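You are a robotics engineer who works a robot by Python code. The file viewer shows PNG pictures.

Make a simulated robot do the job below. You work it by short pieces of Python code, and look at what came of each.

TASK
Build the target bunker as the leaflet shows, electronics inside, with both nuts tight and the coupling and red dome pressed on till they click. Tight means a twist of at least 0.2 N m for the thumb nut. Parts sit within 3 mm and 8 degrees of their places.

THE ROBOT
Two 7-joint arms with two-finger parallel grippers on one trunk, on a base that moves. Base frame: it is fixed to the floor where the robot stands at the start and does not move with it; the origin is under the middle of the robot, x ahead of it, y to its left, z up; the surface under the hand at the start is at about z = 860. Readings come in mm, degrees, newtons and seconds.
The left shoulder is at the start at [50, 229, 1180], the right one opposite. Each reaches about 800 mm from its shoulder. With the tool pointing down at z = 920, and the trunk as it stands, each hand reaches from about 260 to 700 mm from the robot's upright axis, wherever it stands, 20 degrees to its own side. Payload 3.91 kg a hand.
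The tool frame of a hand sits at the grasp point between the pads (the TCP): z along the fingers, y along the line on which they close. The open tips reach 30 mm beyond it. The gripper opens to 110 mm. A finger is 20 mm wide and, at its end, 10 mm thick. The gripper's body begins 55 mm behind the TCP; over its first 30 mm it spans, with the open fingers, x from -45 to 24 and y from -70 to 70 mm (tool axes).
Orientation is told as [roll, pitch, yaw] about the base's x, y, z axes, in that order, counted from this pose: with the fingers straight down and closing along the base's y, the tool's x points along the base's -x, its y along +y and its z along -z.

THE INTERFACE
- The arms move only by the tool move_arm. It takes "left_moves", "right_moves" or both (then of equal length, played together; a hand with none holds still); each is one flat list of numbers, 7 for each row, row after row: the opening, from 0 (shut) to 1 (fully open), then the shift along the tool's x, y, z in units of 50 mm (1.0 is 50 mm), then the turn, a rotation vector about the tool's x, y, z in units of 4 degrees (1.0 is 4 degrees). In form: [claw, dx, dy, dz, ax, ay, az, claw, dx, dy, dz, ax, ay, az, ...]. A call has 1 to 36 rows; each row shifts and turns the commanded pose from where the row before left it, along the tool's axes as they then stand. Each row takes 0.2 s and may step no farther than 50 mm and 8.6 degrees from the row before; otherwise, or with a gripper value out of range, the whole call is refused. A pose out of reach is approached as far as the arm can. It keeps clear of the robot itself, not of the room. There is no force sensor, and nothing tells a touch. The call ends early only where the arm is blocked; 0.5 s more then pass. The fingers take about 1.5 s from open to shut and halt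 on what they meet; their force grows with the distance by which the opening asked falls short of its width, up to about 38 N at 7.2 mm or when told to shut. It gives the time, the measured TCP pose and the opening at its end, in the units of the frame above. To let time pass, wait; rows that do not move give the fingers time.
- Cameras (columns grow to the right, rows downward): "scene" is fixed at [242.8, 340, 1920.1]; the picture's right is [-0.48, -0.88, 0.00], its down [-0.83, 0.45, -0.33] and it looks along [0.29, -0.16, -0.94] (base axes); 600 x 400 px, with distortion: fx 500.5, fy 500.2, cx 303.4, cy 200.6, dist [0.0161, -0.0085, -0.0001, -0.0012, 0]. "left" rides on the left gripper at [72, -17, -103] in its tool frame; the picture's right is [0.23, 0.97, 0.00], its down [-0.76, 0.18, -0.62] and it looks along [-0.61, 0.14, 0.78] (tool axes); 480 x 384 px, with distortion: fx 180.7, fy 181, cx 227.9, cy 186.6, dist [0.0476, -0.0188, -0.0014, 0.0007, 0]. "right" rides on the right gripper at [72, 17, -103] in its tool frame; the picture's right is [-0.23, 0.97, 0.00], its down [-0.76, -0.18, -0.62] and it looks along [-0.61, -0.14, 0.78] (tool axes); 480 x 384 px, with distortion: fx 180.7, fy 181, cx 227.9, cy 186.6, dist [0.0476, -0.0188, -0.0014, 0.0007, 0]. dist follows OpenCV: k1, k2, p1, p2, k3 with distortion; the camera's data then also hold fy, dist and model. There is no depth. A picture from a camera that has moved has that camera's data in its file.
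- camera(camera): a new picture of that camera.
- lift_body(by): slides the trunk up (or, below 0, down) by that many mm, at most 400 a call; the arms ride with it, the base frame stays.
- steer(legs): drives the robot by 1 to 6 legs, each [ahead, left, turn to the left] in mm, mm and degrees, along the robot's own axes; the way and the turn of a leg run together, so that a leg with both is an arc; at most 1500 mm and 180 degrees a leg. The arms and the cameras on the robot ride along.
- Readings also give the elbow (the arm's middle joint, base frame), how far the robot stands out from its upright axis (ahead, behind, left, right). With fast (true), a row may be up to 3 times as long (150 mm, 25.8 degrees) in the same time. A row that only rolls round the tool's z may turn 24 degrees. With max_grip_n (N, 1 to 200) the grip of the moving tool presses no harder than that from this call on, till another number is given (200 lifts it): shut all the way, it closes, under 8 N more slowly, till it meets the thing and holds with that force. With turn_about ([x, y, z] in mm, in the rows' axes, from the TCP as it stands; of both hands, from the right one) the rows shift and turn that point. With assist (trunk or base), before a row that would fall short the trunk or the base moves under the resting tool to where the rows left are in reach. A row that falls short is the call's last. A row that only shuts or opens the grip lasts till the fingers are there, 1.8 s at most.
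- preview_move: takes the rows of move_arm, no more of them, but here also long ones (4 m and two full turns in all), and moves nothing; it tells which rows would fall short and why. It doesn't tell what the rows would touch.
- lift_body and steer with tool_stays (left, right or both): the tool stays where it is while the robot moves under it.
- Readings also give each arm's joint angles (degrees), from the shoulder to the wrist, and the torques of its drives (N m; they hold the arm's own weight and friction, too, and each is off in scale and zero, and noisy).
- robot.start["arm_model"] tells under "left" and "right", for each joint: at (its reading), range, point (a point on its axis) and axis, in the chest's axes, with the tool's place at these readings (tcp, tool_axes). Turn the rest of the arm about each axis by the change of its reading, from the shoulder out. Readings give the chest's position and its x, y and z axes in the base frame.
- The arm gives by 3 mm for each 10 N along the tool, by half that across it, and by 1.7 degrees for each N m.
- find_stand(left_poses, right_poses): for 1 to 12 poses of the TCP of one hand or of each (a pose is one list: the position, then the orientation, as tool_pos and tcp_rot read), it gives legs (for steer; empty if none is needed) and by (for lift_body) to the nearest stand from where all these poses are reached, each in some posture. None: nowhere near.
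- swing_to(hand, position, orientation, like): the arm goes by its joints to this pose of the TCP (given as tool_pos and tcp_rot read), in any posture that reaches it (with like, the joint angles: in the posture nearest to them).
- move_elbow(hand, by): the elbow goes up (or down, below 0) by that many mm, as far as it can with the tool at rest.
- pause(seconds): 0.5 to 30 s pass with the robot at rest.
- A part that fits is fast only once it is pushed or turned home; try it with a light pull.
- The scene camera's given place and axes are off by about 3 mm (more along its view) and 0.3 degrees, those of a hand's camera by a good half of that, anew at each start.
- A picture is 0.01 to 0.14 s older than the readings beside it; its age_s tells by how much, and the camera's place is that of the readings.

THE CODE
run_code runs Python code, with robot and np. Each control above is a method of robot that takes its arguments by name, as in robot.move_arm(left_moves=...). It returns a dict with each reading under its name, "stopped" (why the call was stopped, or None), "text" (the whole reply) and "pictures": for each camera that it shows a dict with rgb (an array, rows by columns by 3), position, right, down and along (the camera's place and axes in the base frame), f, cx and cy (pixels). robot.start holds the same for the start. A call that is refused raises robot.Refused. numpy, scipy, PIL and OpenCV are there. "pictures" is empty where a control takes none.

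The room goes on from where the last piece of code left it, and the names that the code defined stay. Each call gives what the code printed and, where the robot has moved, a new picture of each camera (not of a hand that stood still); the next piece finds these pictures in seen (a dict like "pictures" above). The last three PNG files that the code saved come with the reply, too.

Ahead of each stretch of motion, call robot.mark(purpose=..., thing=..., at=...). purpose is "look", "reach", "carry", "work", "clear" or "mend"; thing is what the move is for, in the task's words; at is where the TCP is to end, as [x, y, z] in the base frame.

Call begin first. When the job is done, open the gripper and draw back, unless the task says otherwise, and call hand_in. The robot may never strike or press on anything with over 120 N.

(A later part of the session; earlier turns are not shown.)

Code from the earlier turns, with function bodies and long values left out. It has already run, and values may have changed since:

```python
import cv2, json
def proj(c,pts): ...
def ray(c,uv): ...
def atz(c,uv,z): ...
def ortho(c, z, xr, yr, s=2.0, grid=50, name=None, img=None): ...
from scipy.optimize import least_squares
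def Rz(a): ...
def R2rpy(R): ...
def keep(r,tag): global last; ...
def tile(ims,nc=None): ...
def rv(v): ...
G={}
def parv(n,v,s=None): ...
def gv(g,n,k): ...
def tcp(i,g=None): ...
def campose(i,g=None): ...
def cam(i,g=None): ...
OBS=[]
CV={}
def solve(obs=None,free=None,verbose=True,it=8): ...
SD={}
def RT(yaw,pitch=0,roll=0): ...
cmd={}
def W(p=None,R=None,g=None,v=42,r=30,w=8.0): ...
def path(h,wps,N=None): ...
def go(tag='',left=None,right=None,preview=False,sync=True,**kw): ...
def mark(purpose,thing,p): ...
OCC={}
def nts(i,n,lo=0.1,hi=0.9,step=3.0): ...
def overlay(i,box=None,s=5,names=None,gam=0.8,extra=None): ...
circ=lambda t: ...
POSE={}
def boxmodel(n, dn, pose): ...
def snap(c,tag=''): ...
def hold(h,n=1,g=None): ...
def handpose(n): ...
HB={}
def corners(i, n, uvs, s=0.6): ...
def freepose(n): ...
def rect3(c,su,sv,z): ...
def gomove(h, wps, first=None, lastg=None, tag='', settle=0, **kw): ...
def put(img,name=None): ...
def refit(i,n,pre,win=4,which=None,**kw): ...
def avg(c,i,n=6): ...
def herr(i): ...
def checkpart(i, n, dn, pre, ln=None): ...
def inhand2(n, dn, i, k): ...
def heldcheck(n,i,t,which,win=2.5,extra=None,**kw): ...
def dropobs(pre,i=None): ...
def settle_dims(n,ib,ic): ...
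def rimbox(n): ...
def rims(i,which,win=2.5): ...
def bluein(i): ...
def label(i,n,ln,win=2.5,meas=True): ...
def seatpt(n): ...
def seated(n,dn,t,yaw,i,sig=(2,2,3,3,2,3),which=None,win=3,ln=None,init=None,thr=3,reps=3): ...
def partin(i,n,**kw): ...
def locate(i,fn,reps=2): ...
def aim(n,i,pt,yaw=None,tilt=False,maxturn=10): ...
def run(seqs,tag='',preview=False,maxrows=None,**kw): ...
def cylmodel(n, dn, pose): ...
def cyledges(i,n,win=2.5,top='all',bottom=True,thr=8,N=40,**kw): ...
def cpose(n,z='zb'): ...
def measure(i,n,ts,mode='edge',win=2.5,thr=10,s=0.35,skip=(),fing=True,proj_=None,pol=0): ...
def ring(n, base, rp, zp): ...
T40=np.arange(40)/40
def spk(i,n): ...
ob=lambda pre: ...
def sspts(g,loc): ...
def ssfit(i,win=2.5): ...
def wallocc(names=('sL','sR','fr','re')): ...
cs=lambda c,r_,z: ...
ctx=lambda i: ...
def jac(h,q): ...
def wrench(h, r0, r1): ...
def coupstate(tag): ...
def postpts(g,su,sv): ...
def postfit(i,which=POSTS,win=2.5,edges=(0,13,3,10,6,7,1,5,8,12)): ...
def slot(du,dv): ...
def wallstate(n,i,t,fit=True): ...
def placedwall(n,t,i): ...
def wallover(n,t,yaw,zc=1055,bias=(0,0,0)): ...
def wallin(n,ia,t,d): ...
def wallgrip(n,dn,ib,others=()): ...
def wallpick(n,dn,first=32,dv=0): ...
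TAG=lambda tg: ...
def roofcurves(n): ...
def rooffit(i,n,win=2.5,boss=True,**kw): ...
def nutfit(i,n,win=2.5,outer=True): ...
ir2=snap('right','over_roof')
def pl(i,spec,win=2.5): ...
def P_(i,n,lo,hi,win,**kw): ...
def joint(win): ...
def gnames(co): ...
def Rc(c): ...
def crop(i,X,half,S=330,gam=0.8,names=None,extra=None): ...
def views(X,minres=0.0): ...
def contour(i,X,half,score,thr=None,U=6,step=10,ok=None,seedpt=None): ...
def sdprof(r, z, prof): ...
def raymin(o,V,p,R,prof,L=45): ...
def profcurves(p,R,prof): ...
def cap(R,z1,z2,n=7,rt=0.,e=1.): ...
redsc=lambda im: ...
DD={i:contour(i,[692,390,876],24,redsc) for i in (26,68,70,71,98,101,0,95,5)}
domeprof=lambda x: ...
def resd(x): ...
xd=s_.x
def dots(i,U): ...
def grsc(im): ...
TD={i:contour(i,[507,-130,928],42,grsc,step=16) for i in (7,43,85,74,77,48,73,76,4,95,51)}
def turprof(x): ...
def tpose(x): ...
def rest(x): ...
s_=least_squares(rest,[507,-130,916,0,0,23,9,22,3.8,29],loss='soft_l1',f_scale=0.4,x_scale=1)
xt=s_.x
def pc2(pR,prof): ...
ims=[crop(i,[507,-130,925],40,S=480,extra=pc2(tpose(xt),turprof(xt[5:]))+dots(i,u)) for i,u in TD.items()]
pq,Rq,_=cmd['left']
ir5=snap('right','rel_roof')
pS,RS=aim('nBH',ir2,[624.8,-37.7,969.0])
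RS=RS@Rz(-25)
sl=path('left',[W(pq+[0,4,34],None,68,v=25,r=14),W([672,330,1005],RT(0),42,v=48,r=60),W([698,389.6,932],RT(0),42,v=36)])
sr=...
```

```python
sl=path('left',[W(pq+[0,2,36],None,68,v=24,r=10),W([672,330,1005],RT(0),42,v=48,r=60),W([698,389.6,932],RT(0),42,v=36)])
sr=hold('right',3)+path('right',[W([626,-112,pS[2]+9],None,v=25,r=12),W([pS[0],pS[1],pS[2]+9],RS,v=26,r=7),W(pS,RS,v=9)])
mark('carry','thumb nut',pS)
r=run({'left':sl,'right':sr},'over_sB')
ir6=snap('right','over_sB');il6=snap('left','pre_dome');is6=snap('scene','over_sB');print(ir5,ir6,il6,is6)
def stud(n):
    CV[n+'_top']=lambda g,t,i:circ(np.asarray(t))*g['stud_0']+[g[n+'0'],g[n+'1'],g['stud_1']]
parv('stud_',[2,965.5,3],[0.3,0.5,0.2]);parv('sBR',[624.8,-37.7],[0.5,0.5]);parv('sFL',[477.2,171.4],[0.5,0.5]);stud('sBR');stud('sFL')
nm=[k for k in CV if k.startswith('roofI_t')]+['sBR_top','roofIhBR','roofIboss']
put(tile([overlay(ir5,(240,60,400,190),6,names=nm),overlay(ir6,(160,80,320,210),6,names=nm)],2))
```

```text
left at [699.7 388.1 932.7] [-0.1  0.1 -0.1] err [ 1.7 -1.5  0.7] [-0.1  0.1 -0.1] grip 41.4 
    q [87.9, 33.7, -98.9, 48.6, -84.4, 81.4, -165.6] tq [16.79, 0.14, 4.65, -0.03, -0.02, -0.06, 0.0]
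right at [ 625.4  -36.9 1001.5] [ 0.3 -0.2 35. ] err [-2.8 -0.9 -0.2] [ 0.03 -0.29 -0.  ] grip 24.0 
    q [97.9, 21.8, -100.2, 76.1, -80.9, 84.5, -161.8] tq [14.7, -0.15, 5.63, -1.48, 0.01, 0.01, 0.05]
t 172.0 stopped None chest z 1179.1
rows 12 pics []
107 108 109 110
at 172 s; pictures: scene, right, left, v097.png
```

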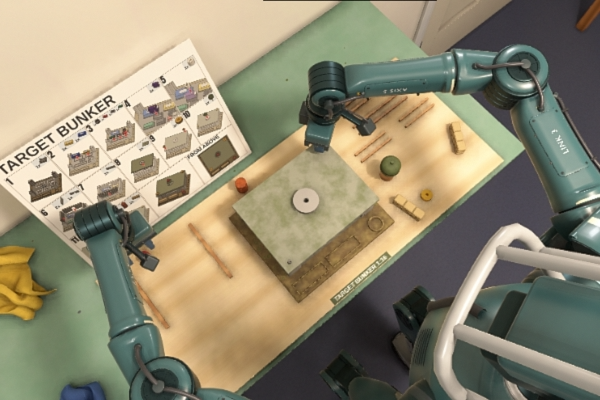

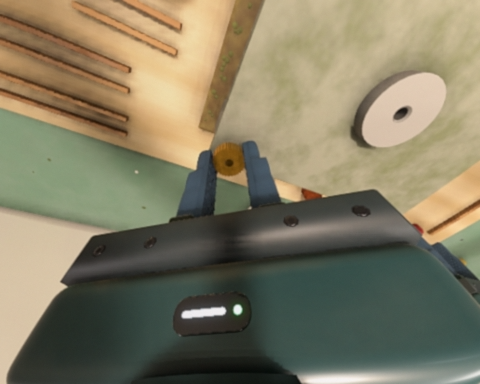

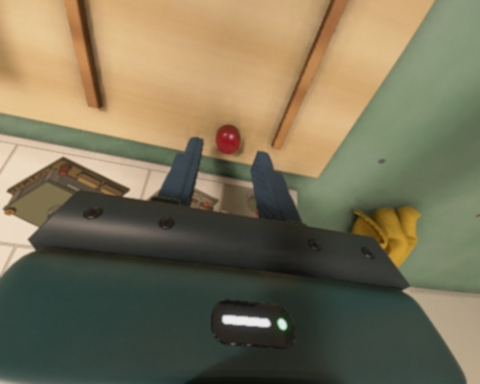

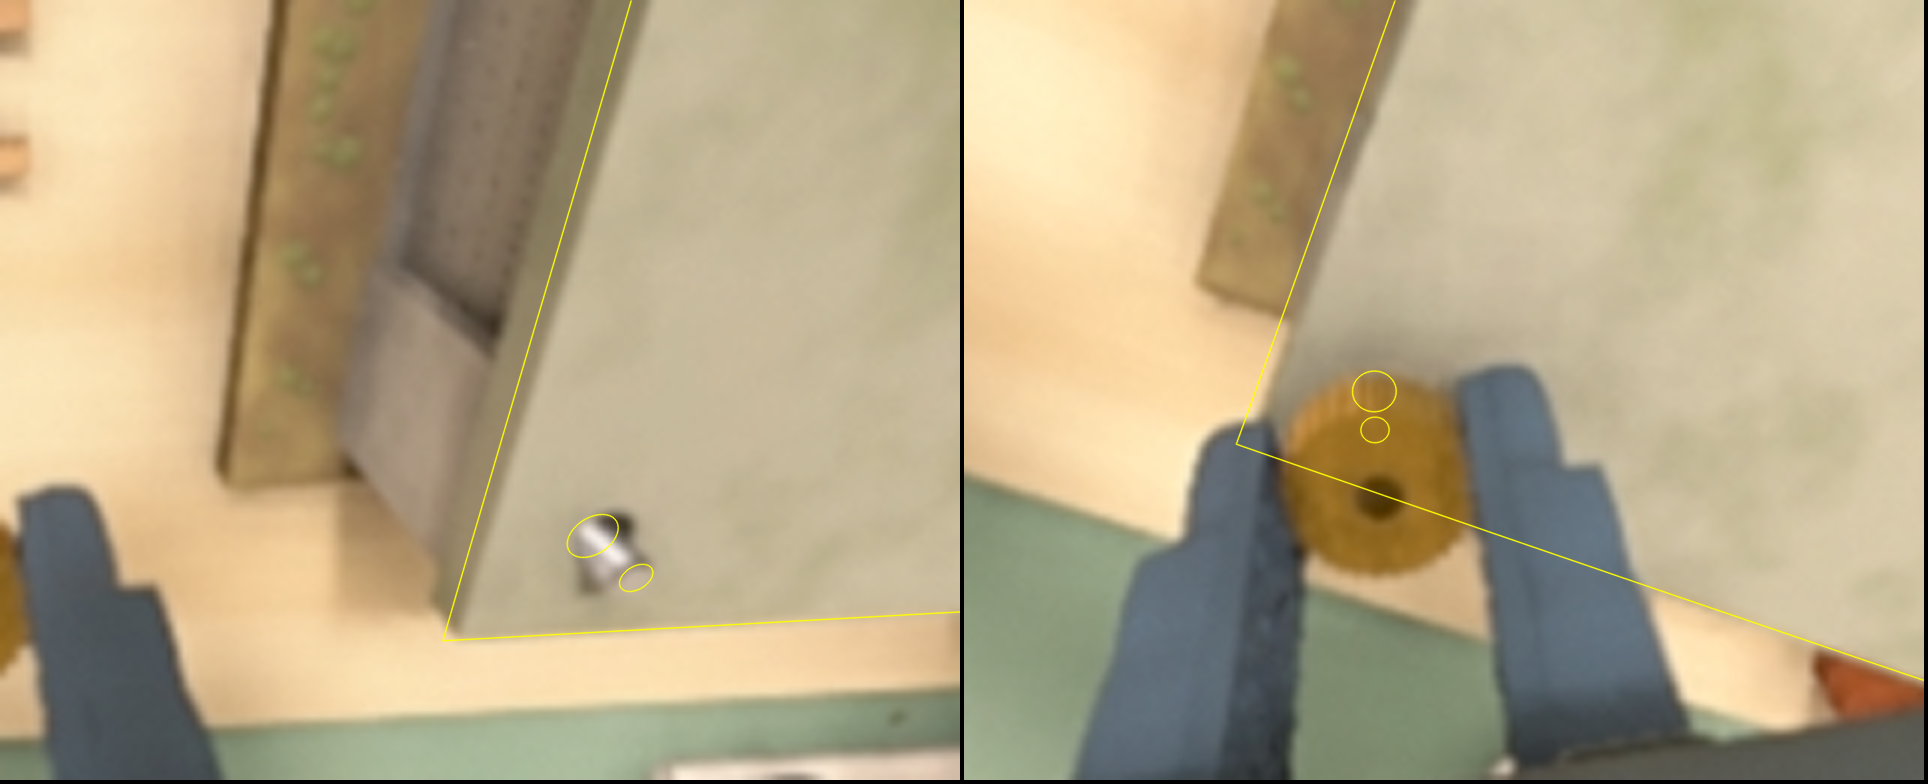

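```python
ALL=tuple(OCC)
def roofloc(i,edges,win=3,boss=True):
    for n,lo,hi in edges: measure(i,'roofI_'+n,nts(i,'roofI_'+n,lo,hi,4),'edge',win,4,s=0.4,skip=ALL)
    if boss: measure(i,'roofIboss',T40,'edge',win,5,skip=ALL,pol=-1)
G['z_roof1']=67.6
for rep,win in enumerate((3,2.2,2)):
    roofloc(ir5,[('t1',.02,.9),('t0',.3,.98),('v1',.2,.8)],win,False)
    measure(ir5,'PBRv',np.linspace(.2,.7,5),'edge',win,5,skip=ALL,s=.4);measure(ir5,'plate_b1',nts(ir5,'plate_b1',.03,.7,4),'edge',win,5,s=.5,skip=ALL)
    measure(ir5,'sBR_top',np.arange(12)/12,'edge',1.2,3,skip=ALL,s=0.5)
    roofloc(ir6,[('t1',.1,.9),('t0',.02,.8)],win)
    measure(ir6,'plate_b1',nts(ir6,'plate_b1',.03,.5,4),'edge',win,5,s=.5,skip=ALL)
    roofloc(is6,[('t1',.2,.97),('t3',.03,.97),('t0',.03,.8)],1.5)
    nutfit(ir6,'nBH')
    solve(obs=[o for o in OBS if o['i'] in(ir5,ir6,is6) or o['n'].startswith('nBH')],free=['z_roof',f'i{ir5}_',f'i{ir6}_','h_nB'],verbose=rep==2)
print(gv(G,'z_roof',6).round(2),gv(G,'h_nB',6).round(2));print('nut',POSE['nBH'][0](G,ir6)[0].round(2),R2rpy(tcp(ir6)[1]),herr(ir6))
put(tile([overlay(ir5,(240,60,400,190),6),overlay(ir6,(160,20,480,210),3)],2))
# the dome from the left picture
u_=contour(il6,[696,388,877],22,redsc,step=6);DD[il6]=u_
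def fitsolid(i,u,p,prof,R=np.eye(3)):
    s=least_squares(lambda x:raymin(cam(i)['position'],ray(cam(i),u),np.array([x[0],x[1],p[2]]),R,prof,25),p[:2],loss='soft_l1',f_scale=0.4,x_scale=1);return s.x,np.median(abs(s.fun))
s_=least_squares(resd,xd,loss='soft_l1',f_scale=0.5,x_scale=1,jac='3-point');xd=s_.x;print(xd.round(2))
xy,e_=fitsolid(il6,u_,[xd[0],xd[1],G['zb']],domeprof(xd[2:]));print(xy,e_,tcp(il6)[0])
put(crop(il6,[696,388,877],26,S=600,extra=profcurves(np.array([*xy,G['zb']]),np.eye(3),domeprof(xd[2:]))[::2]+dots(il6,u_)))
```

```text
img 97 right 27 med px 0.21 rms 0.33 [0. 0. 0. 0. 0. 0.]
img 107 right 60 med px 0.19 rms 0.33 [-1.1  -0.91 -0.8  -0.01  0.02  0.03]
img 108 right 103 med px 0.2 rms 0.3 [-0.68 -0.91 -0.06 -0.03  0.03  0.02]
img 110 scene 98 med px 0.17 rms 0.23 
[ 5.5020e+02  6.7950e+01  9.4342e+02 -0.0000e+00 -1.0000e-02 -1.5000e-01] [ 0.25 -0.06 33.57 -0.06  1.1   0.  ]
nut [624.81 -37.91 968.37] [ 0.27685686 -0.21162675 35.07689059] [-3.30958464 -1.91914958  0.20060579]
[696.22 387.99  11.28  13.38  18.27]
[697.50410048 387.60848865] 0.17820871782053693 [698.79134921 388.2194728  932.57085656]
at 172 s; pictures: v098.png, v099.png
```

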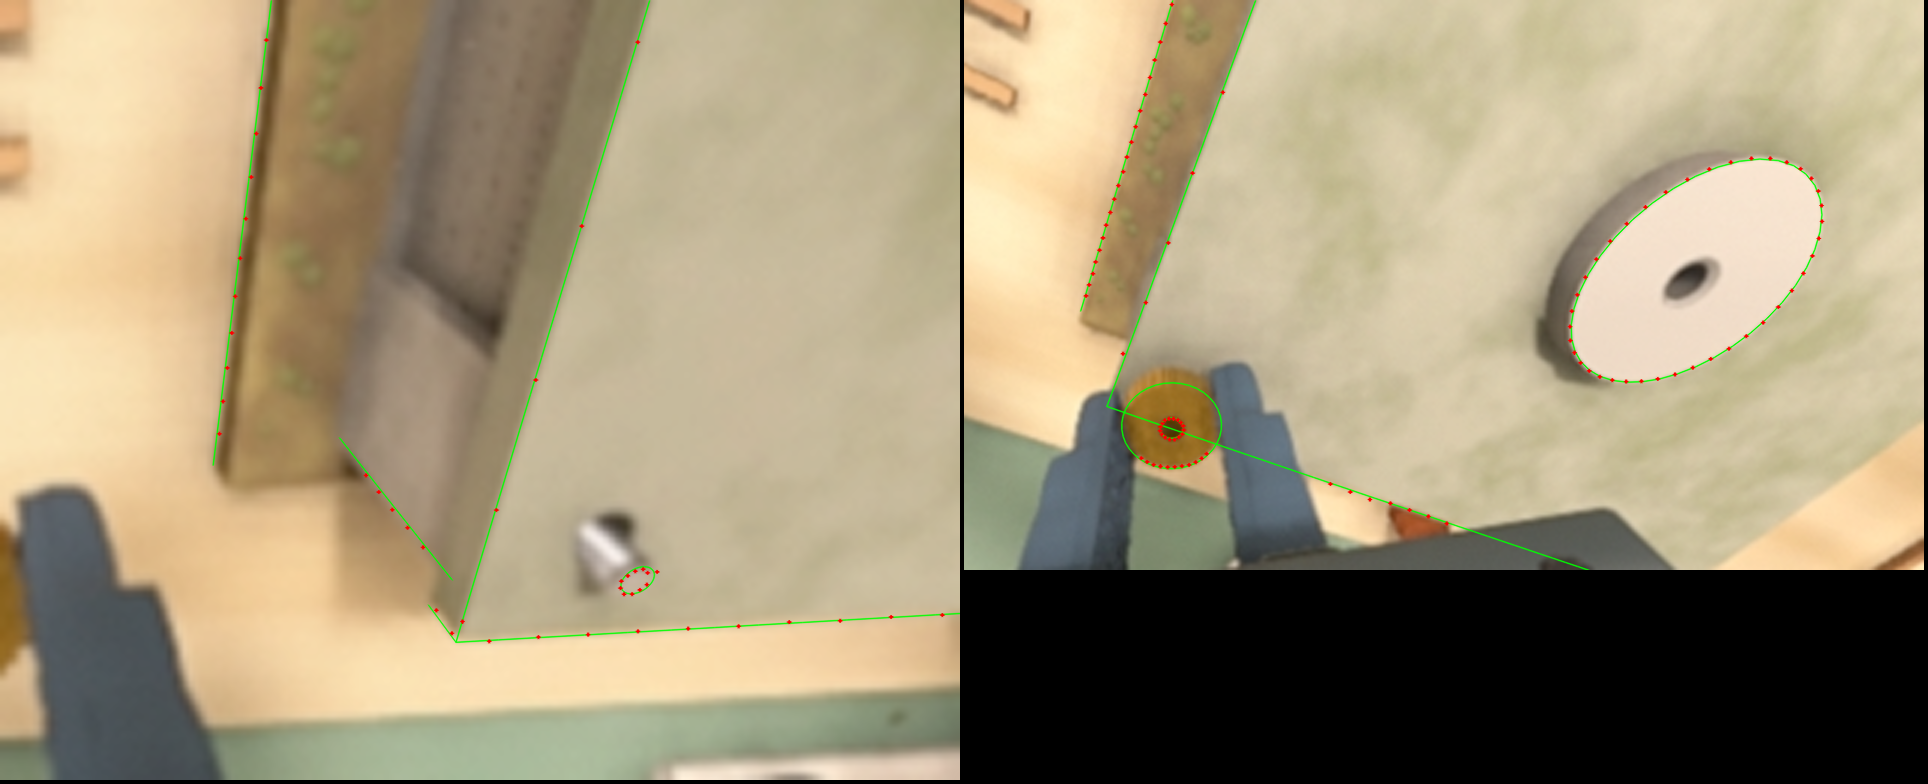

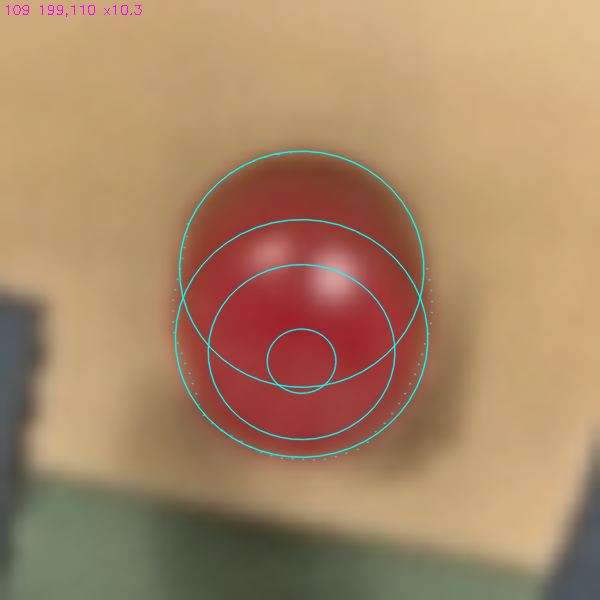

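```python
pr,Rr_=POSE['roofI'][0](G,0);ztop=pr[2]+G['d_roof2']+G['ro_1'];print(pr,ztop,gv(G,'z_coup',6),gv(G,'d_coup',2),gv(G,'s_servo',4),gv(G,'d_servo',3),gv(G,'z_servo_56_',6))
a=ortho(cam(ir6),ztop,(540,560),(58,78),40,2)
zc=G['z_coup2']+G['d_coup1']
b=ortho(cam(59),G['zb']+G['d_coup1'],(G['t_coup0']-10,G['t_coup0']+10),(G['t_coup1']-10,G['t_coup1']+10),40,2)
c_=ortho(cam(66),zc,(541,561),(57,77),40,2)
d_=ortho(cam(89),zc,(541,561),(57,77),40,2)
put(tile([a,b,c_,d_],2))
print(views([800,200,930])[:10])
```

```text
[550.19968081  67.95448742 943.42091405] 967.0526168074459 [5.51482025e+02 6.65021524e+01 9.20280636e+02 4.79074285e-01
 8.25029013e-02 1.07637571e-06] [11.13112683 15.61402721] [ 1.52756272 10.87463459 24.34638557 44.69225663] [20.08023006 40.50869166 34.03579508] [5.50714036e+02 7.65246872e+01 8.83847806e+02 4.79248840e-03
 2.31809118e-01 7.87120871e-02]
[(np.float64(2.12), 19), (np.float64(0.47), 110), (np.float64(0.47), 106), (np.float64(0.47), 103), (np.float64(0.47), 100), (np.float64(0.47), 95), (np.float64(0.47), 42), (np.float64(0.47), 6), (np.float64(0.47), 3), (np.float64(0.47), 0)]
at 172 s; pictures: v100.png
```

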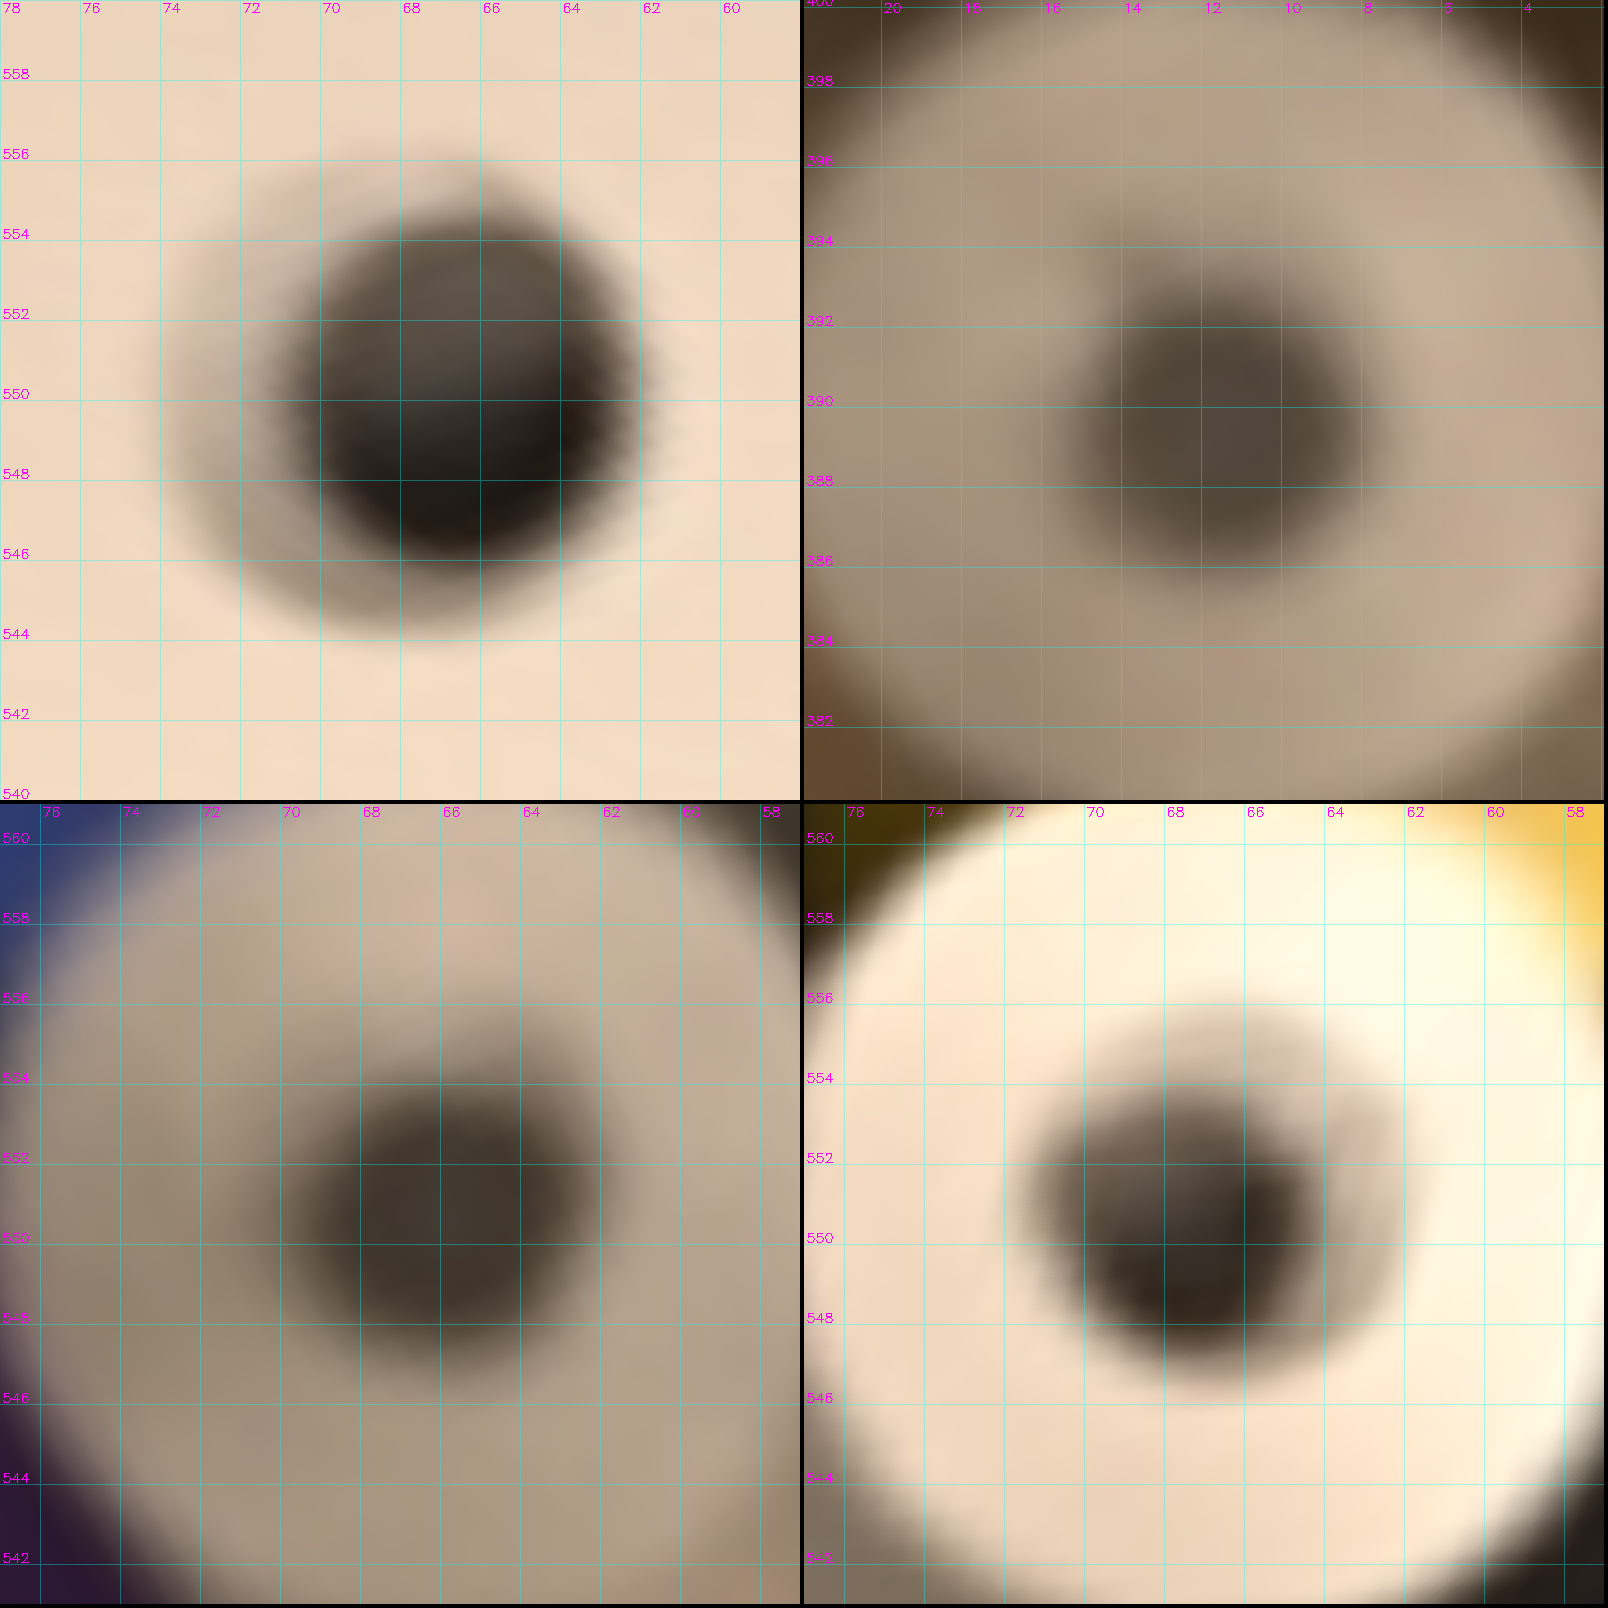

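```python
print(atz(cam(il6),[[273,147],[281,148]],G['zb']+8))
pD=cmd['left'][0]+np.array([-1.3,-0.6,0]);pD[2]=899.4
pS2=pS+[0,0.2,-7.0]
mark('carry','thumb nut',pS2)
r0=last
r=go('on_sB',left=[W(pD+[0,0,10],RT(8),36,v=16,r=5),W(pD,RT(8),36,v=8)],right=[W(pS2,None,v=3)],sync=False)
print(wrench('right',r0,r))
ir7=snap('right','on_sB');il7=snap('left','at_dome')
def dometool(i):
    p,R=tcp(i);u=contour(i,p+R@[0,0,22],20,redsc,step=6);xy,e=fitsolid(i,u,[p[0],p[1],G['zb']],domeprof(xd[2:]));return u,xy,R.T@(np.r_[xy,G['zb']]-p),e
u_,xy,e_,m_=dometool(il7);print(xy,e_,m_)
put(tile([crop(il7,[696,388,877],34,S=600,extra=profcurves(np.array([*xy,G['zb']]),np.eye(3),domeprof(xd[2:]))[::2]+dots(il7,u_)),overlay(ir7,(180,110,280,210),6,names=['nBH_t','nBH_h','roofI_t1','roofI_t0'])],2))
```

```text
[[695.21482291 431.09431844 875.22496431]
 [694.52934457 438.85521019 875.22496431]]
left at [695.8 387.7 901.1] [-0.1  0.2  7.9] err [-0.9 -1.3  1.7] [-0.13  0.18 -0.1 ] grip 35.8 
    q [84.7, 33.1, -99.3, 47.4, -84.9, 78.1, -158.0] tq [15.94, -0.81, 4.93, -0.15, 0.06, -0.08, -0.04]
right at [625.2 -36.8 995.7] [ 0.3 -0.2 35. ] err [-3.1 -1.   1. ] [ 0.03 -0.29 -0.  ] grip 24.0 
    q [97.3, 21.8, -100.4, 76.2, -81.4, 83.8, -161.6] tq [14.36, -0.98, 6.1, -1.52, -0.01, -0.01, 0.02]
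t 173.1 stopped None chest z 1179.1
rows 4 pics []
[ 0.   0.8 -0.3]
[696.49398884 387.84580978] [-0.85477214  0.23659042 33.10433961] 0.30827787170827553
at 173 s; pictures: scene, right, left, v101.png
```

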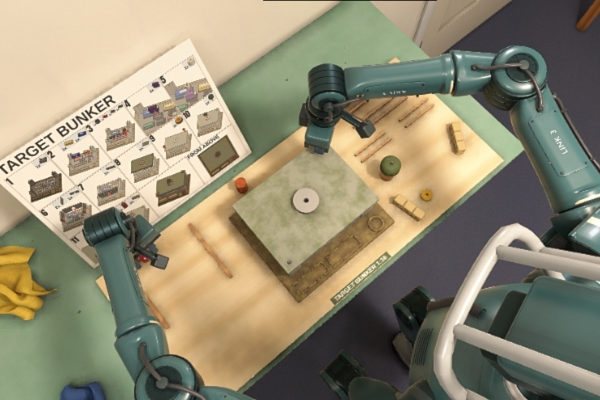

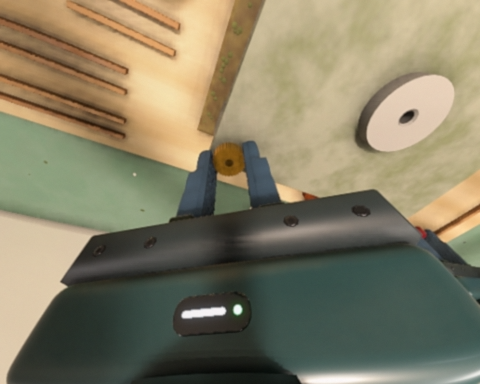

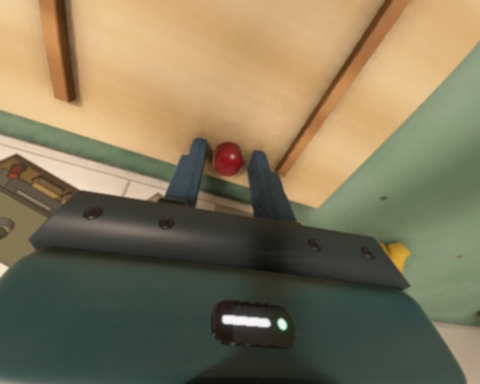

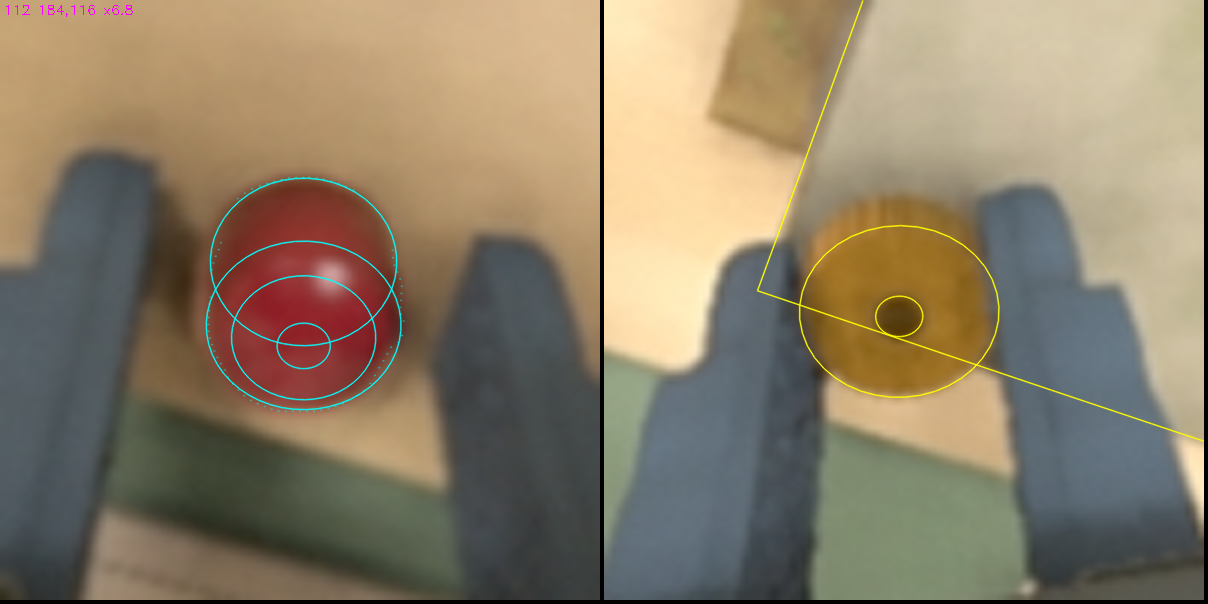

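```python
pS3=pS2+[0,0,-4.0]
r0=last
sr=path('right',[W(pS3,None,v=2)]);print(len(sr))
r=run({'right':sr,'left':hold('left',len(sr),0)},'on_sB2')
print(wrench('right',r0,r))
ir8=snap('right','on_sB2');il8=snap('left','grip_dome')
u_,xy,e_,m_=dometool(il8);print(xy,e_,m_)
put(tile([crop(il8,[696,388,877],34,S=600,extra=profcurves(np.array([*xy,G['zb']]),np.eye(3),domeprof(xd[2:]))[::2]+dots(il8,u_)),overlay(ir8,(180,110,280,210),6,names=['nBH_t','nBH_h','roofI_t1','roofI_t0'])],2))
```

```text
4
right at [626.4 -37.3 993.1] [ 0.2 -0.2 35. ] err [-1.9 -1.5  2.4] [-0.05 -0.35 -0.  ] grip 24.0 
    q [97.1, 21.7, -100.5, 76.1, -81.6, 83.6, -161.7] tq [12.4, -0.9, 4.93, -1.37, 0.16, -0.12, 0.03]
left at [695.5 387.6 901.3] [-0.1  0.2  7.9] err [-1.2 -1.4  1.9] [-0.13  0.18 -0.1 ] grip 22.8 
    q [84.7, 33.1, -99.3, 47.4, -84.9, 78.1, -158.0] tq [15.98, -0.39, 4.57, -0.21, 0.04, -0.03, 0.06]
t 174.5 stopped None chest z 1178.2
rows 4 pics []
[-0.1  0.4 -4. ]
[696.32307756 387.79845996] [-0.90576973  0.24800977 33.3244609 ] 0.2530744964269509
at 175 s; pictures: scene, left, v102.png
```

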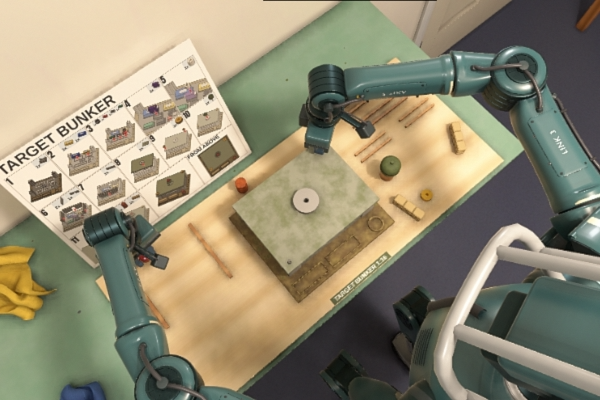

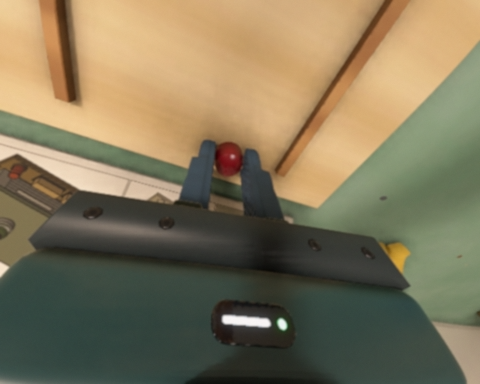

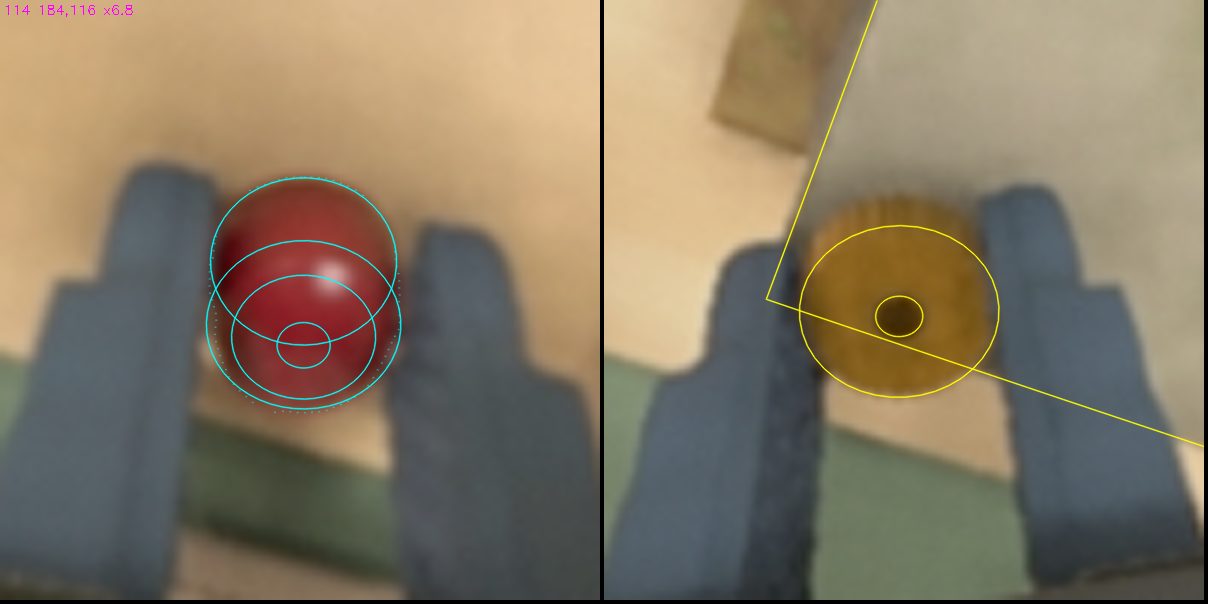

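```python
def roll(h,deg,dp=(0,0,0),g=None,w=23.5,start=None):
    # deg>0: clockwise from above (about the tool's z)
    p,R,gg=start or cmd[h];gg=gg if g is None else g/110.
    prof=lambda N:np.minimum.reduce([np.ones(N),(np.arange(N)+1)/1.6,(N-np.arange(N))/1.8])
    N=1
    while prof(N).sum()*w<abs(deg): N+=1
    s=np.cumsum(prof(N));s/=s[-1]
    return [(p+np.array(dp)*x,R@Rz(deg*x),gg) for x in s]
mark('work','thumb nut',pS3)
r0=last
try:
    r=run({'right':roll('right',164,(0,0,-0.8))},'turnB1');print('shift allowed')
except robot.Refused as e:
    print('refused',e)
    r=run({'right':roll('right',164)},'turnB1')
print(wrench('right',r0,r));print([l for l in r['text'].split('\n') if 'allow' in l])
ir9=snap('right','turnB1')
put(overlay(ir9,(0,0,480,260),4,names=['nBH_t','nBH_h','roofI_t1','roofI_t0','roofI_t2','roofI_t3','roofIboss']))
```

```text
right at [624.8 -38.4 993.5] [  -0.2    0.  -128.7] err [-3.4 -2.6  3.6] [-0.2  -0.15  0.3 ] grip 24.0 
    q [102.1, 20.3, -108.9, 75.8, -74.9, 78.9, 0.9] tq [13.15, -2.31, 5.86, -2.53, -0.01, -1.24, 0.12]
t 176.6 stopped None chest z 1178.6
rows 8 pics []
shift allowed
[ 4.7  4.  -0.4]
["right joints allow a turn about the tool's z of: [180.0, -170.0]"]
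at 177 s; pictures: scene, right, v103.png
```

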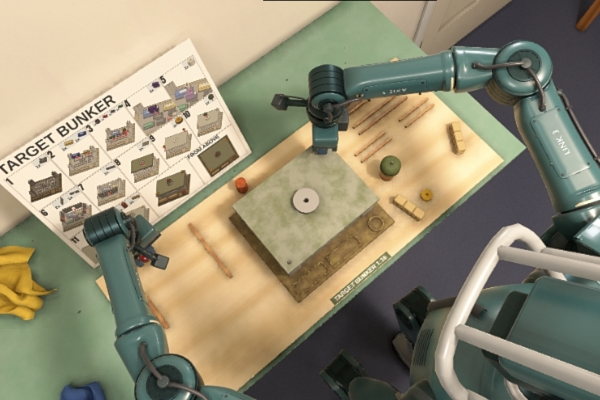

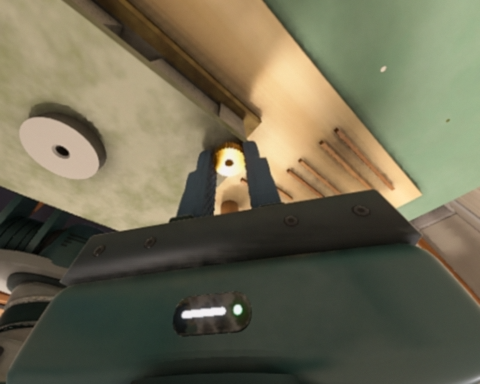

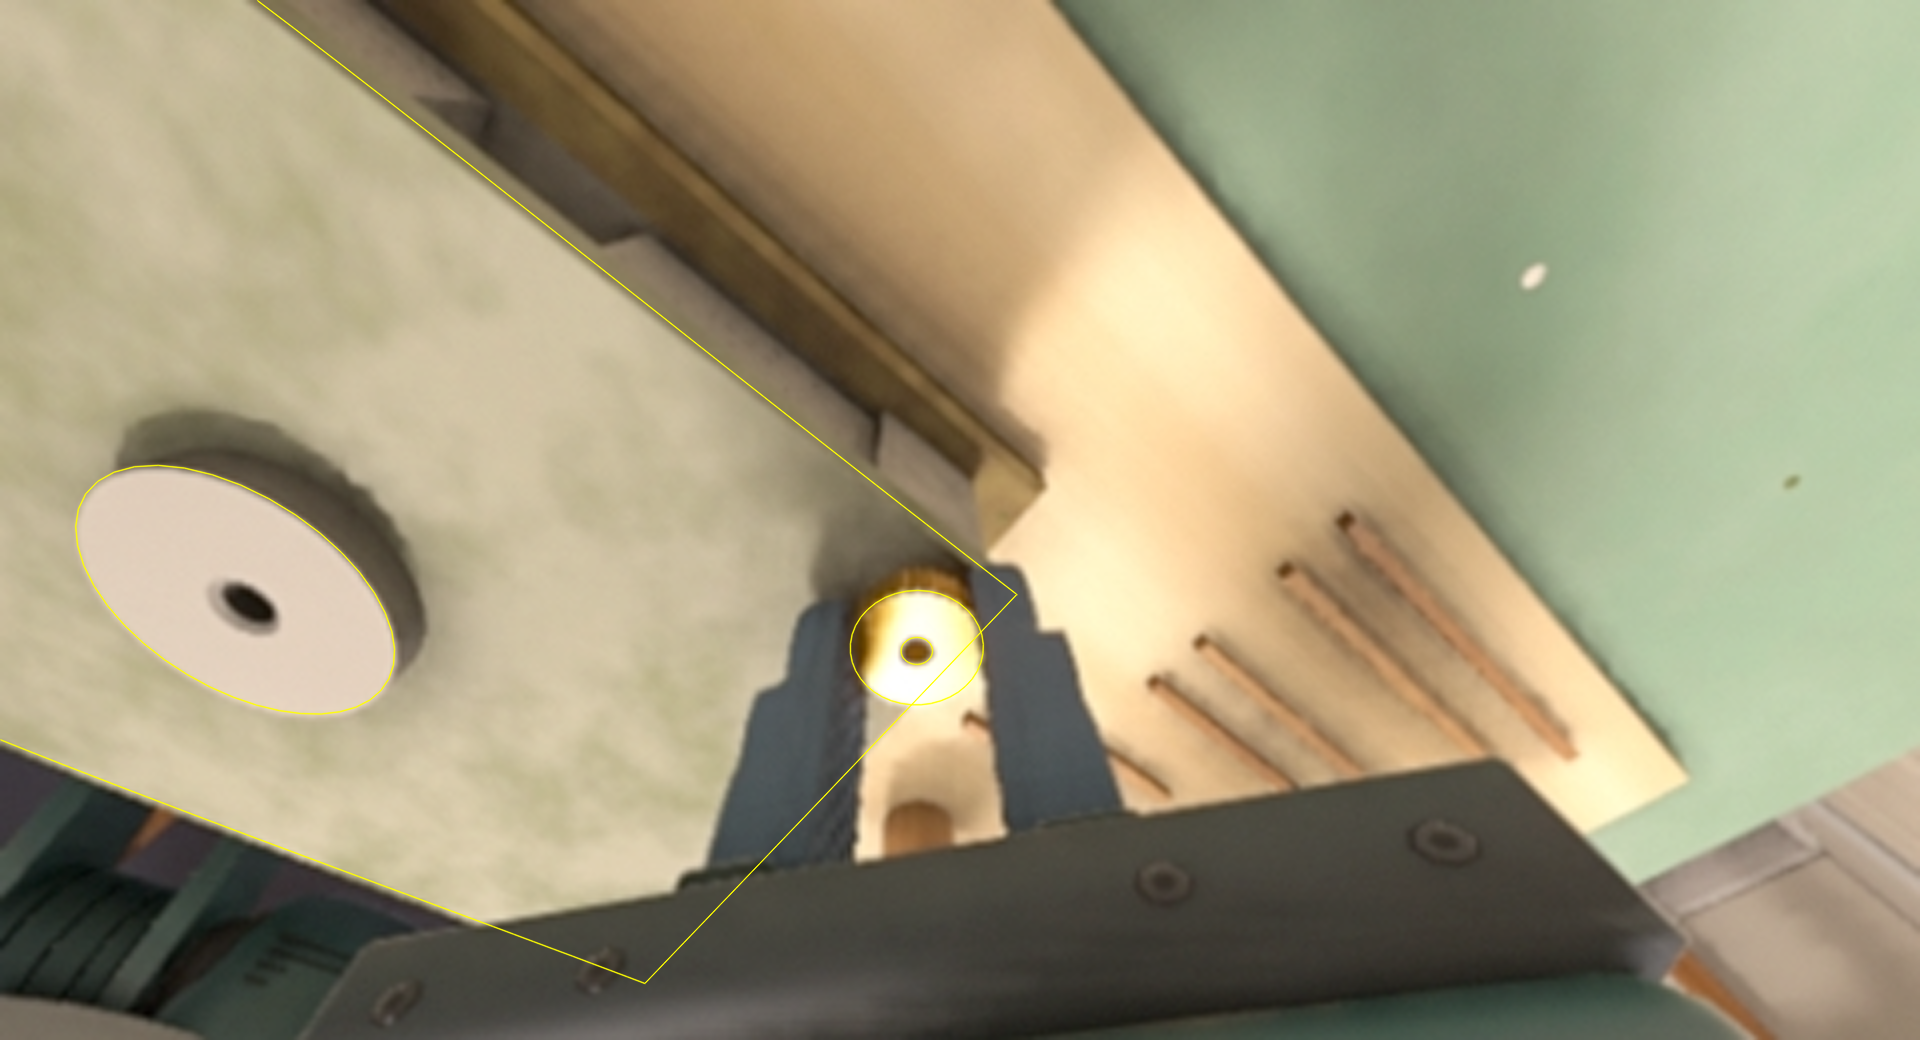

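```python
def roofauto(i,win=2.5,boss=True):
    # visible top edges of the lying roof and the boss's rim
    OBS[:]=[o for o in OBS if not(o['i']==i and o['n'].startswith('roofI'))]
    p,R=POSE['roofI'][0](G,i);d=gv(G,'d_roof',3);o=R.T@(campose(i)[0]-p);vis=[o[0]>d[0]/2,o[1]<-d[1]/2,o[0]<-d[0]/2,o[1]>d[1]/2]
    pt,Rt=tcp(i);OCC['_h']=(pt+Rt@[0,0,26],0,[13,13,8],i,i)
    for k in range(4):
        measure(i,f'roofI_t{k}',np.linspace(.02,.98,40),'edge',win*(0.7 if vis[k] else 1),4,s=0.5 if vis[k] else .4,skip=ALL)
    if boss: measure(i,'roofIboss',T40,'edge',win,5,skip=ALL,pol=-1,s=0.3)
    del OCC['_h']
def nutstate(i,tag,ref='h_nB',outer=True):
    n=f'n{tag}_{i}';HB['h_'+n]=HB['h_nB'];e=gv(G,ref,6);parv('h_'+n+'_',[e[0],0,e[2],0,0,0],[0.7,0.3,1.5,0.3,0.3,0.01]);HB['h_'+n+'_']=HB['h_nB'];cylmodel(n,'d_nut',handpose('h_'+n+'_'))
    for rep in range(3):
        roofauto(i,3 if rep==0 else 2);nutfit(i,n,2.2,outer)
        solve(obs=[o for o in OBS if o['i']==i],free=[f'i{i}_','h_'+n+'_'],verbose=False)
    p,R=POSE[n][0](G,i);pt,Rt=tcp(i)
    print(i,'tcp',pt.round(2),'sd',[round(float(SD[f'i{i}_{k}']),2) for k in range(3)],'rpy',R2rpy(Rt).round(2),'nut',p.round(2),'in hand',gv(G,'h_'+n+'_',3).round(2),'herr',herr(i).round(2))
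    return p
for i in (ir6,ir7,ir8,ir9): nutstate(i,'B',outer=i!=ir9)
put(tile([overlay(i,(0,0,480,260),2) for i in (ir8,ir9)],2))
put(tile([overlay(i,(200,130,260,190),8) for i in (ir6,ir7,ir8,ir9)],4))
```

```text
108 tcp [ 624.98  -37.83 1001.93] sd [0.19, 0.17, 0.23] rpy [ 0.25 -0.19 35.07] nut [625.24 -37.55 967.64] in hand [-0.25 -0.07 34.29] herr [-3.3  -1.84  0.19]
111 tcp [624.56 -37.51 995.25] sd [0.18, 0.18, 0.25] rpy [ 0.24 -0.17 35.06] nut [624.82 -37.26 961.  ] in hand [-0.26 -0.09 34.26] herr [-3.72 -1.72  0.51]
113 tcp [625.02 -37.86 993.09] sd [0.18, 0.18, 0.24] rpy [ 0.14 -0.21 35.02] nut [625.32 -37.65 958.79] in hand [-0.24 -0.09 34.3 ] herr [-3.26 -2.06  2.34]
115 tcp [625.61 -37.75 992.97] sd [0.21, 0.18, 0.26] rpy [-1.6000e-01  8.0000e-02 -1.2876e+02] nut [625.5  -37.57 959.76] in hand [ 3.000e-02 -1.100e-01  3.321e+01] herr [-2.67 -1.96  3.03]
at 177 s; pictures: v104.png, v105.png
```

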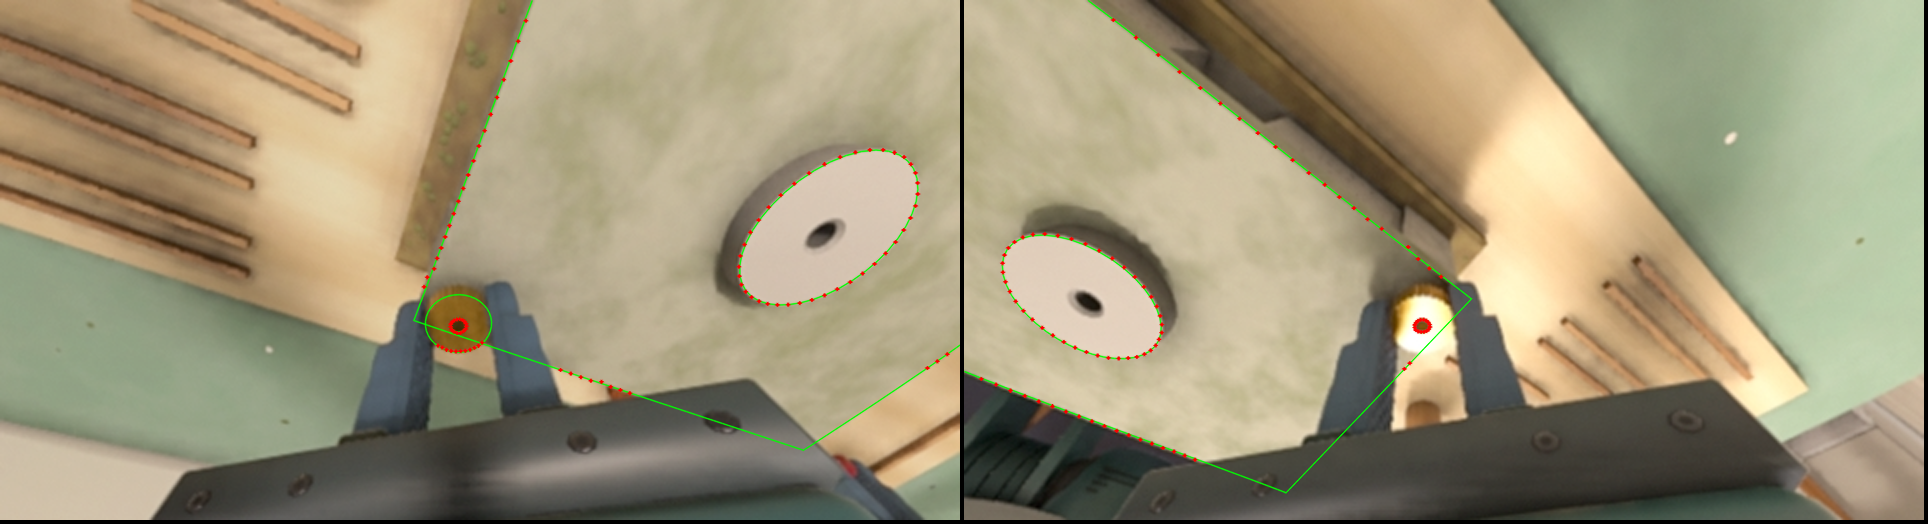

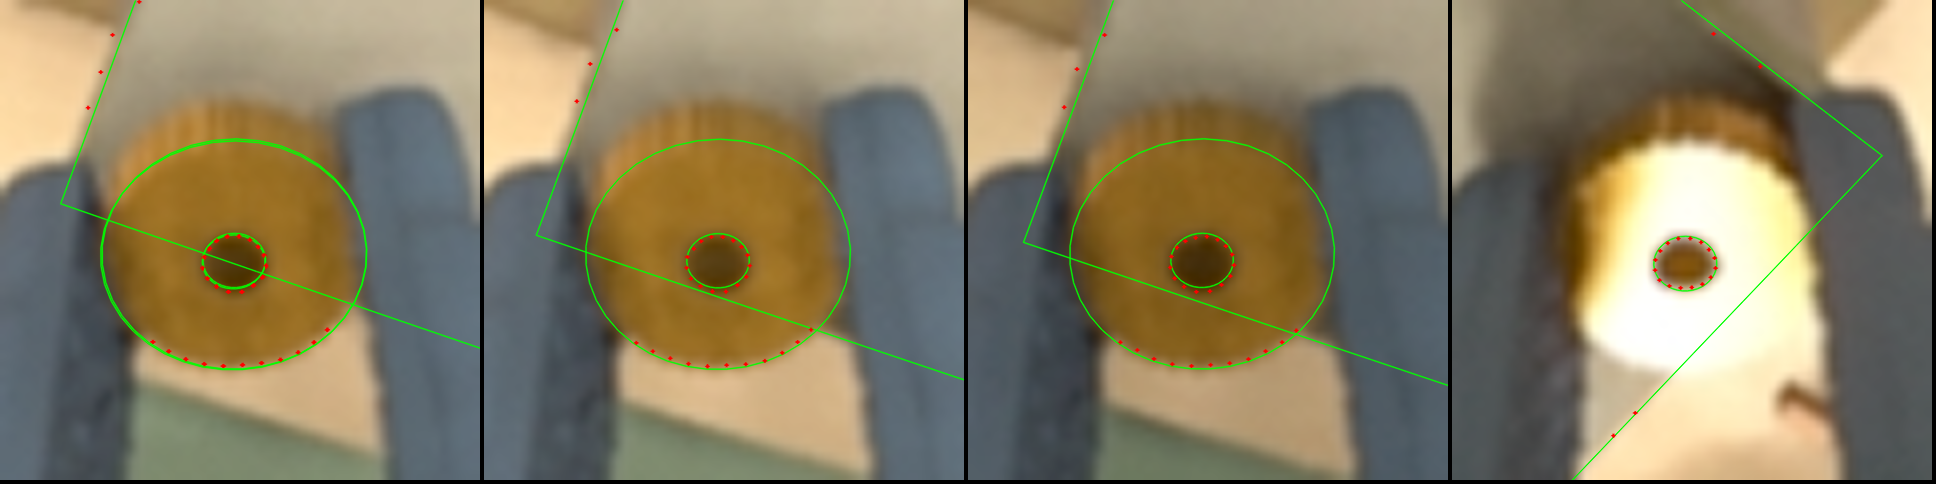

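```python
r0=last
r=run({'right':roll('right',166,(-0.3,-0.5,0))},'turnB2')
print([l for l in r['text'].split('\n') if 'allow' in l])
ir10=snap('right','turnB2');nutstate(ir10,'B')
put(tile([overlay(ir10,(0,0,480,260),2),overlay(ir10,(200,130,260,190),8)],2))
```

```text
right at [625.5 -37.3 991.6] [ 0.  -0.5 65. ] err [-2.5 -1.   1.7] [ 0.12 -0.51 -0.  ] grip 24.0 
    q [110.5, 16.5, -123.3, 76.2, -62.7, 69.8, 164.0] tq [12.54, -0.86, 4.19, -2.85, 0.13, -0.18, 0.08]
t 178.7 stopped None chest z 1178.5
rows 8 pics []
["right joints allow a turn about the tool's z of: [20.0, -340.0]"]
116 tcp [625.03 -38.07 992.17] sd [0.19, 0.23, 0.29] rpy [-1.000e-02 -4.400e-01  6.498e+01] nut [625.36 -37.63 958.22] in hand [-0.27 -0.11 33.95] herr [-2.95 -1.77  2.23]
at 179 s; pictures: scene, right, v106.png
```

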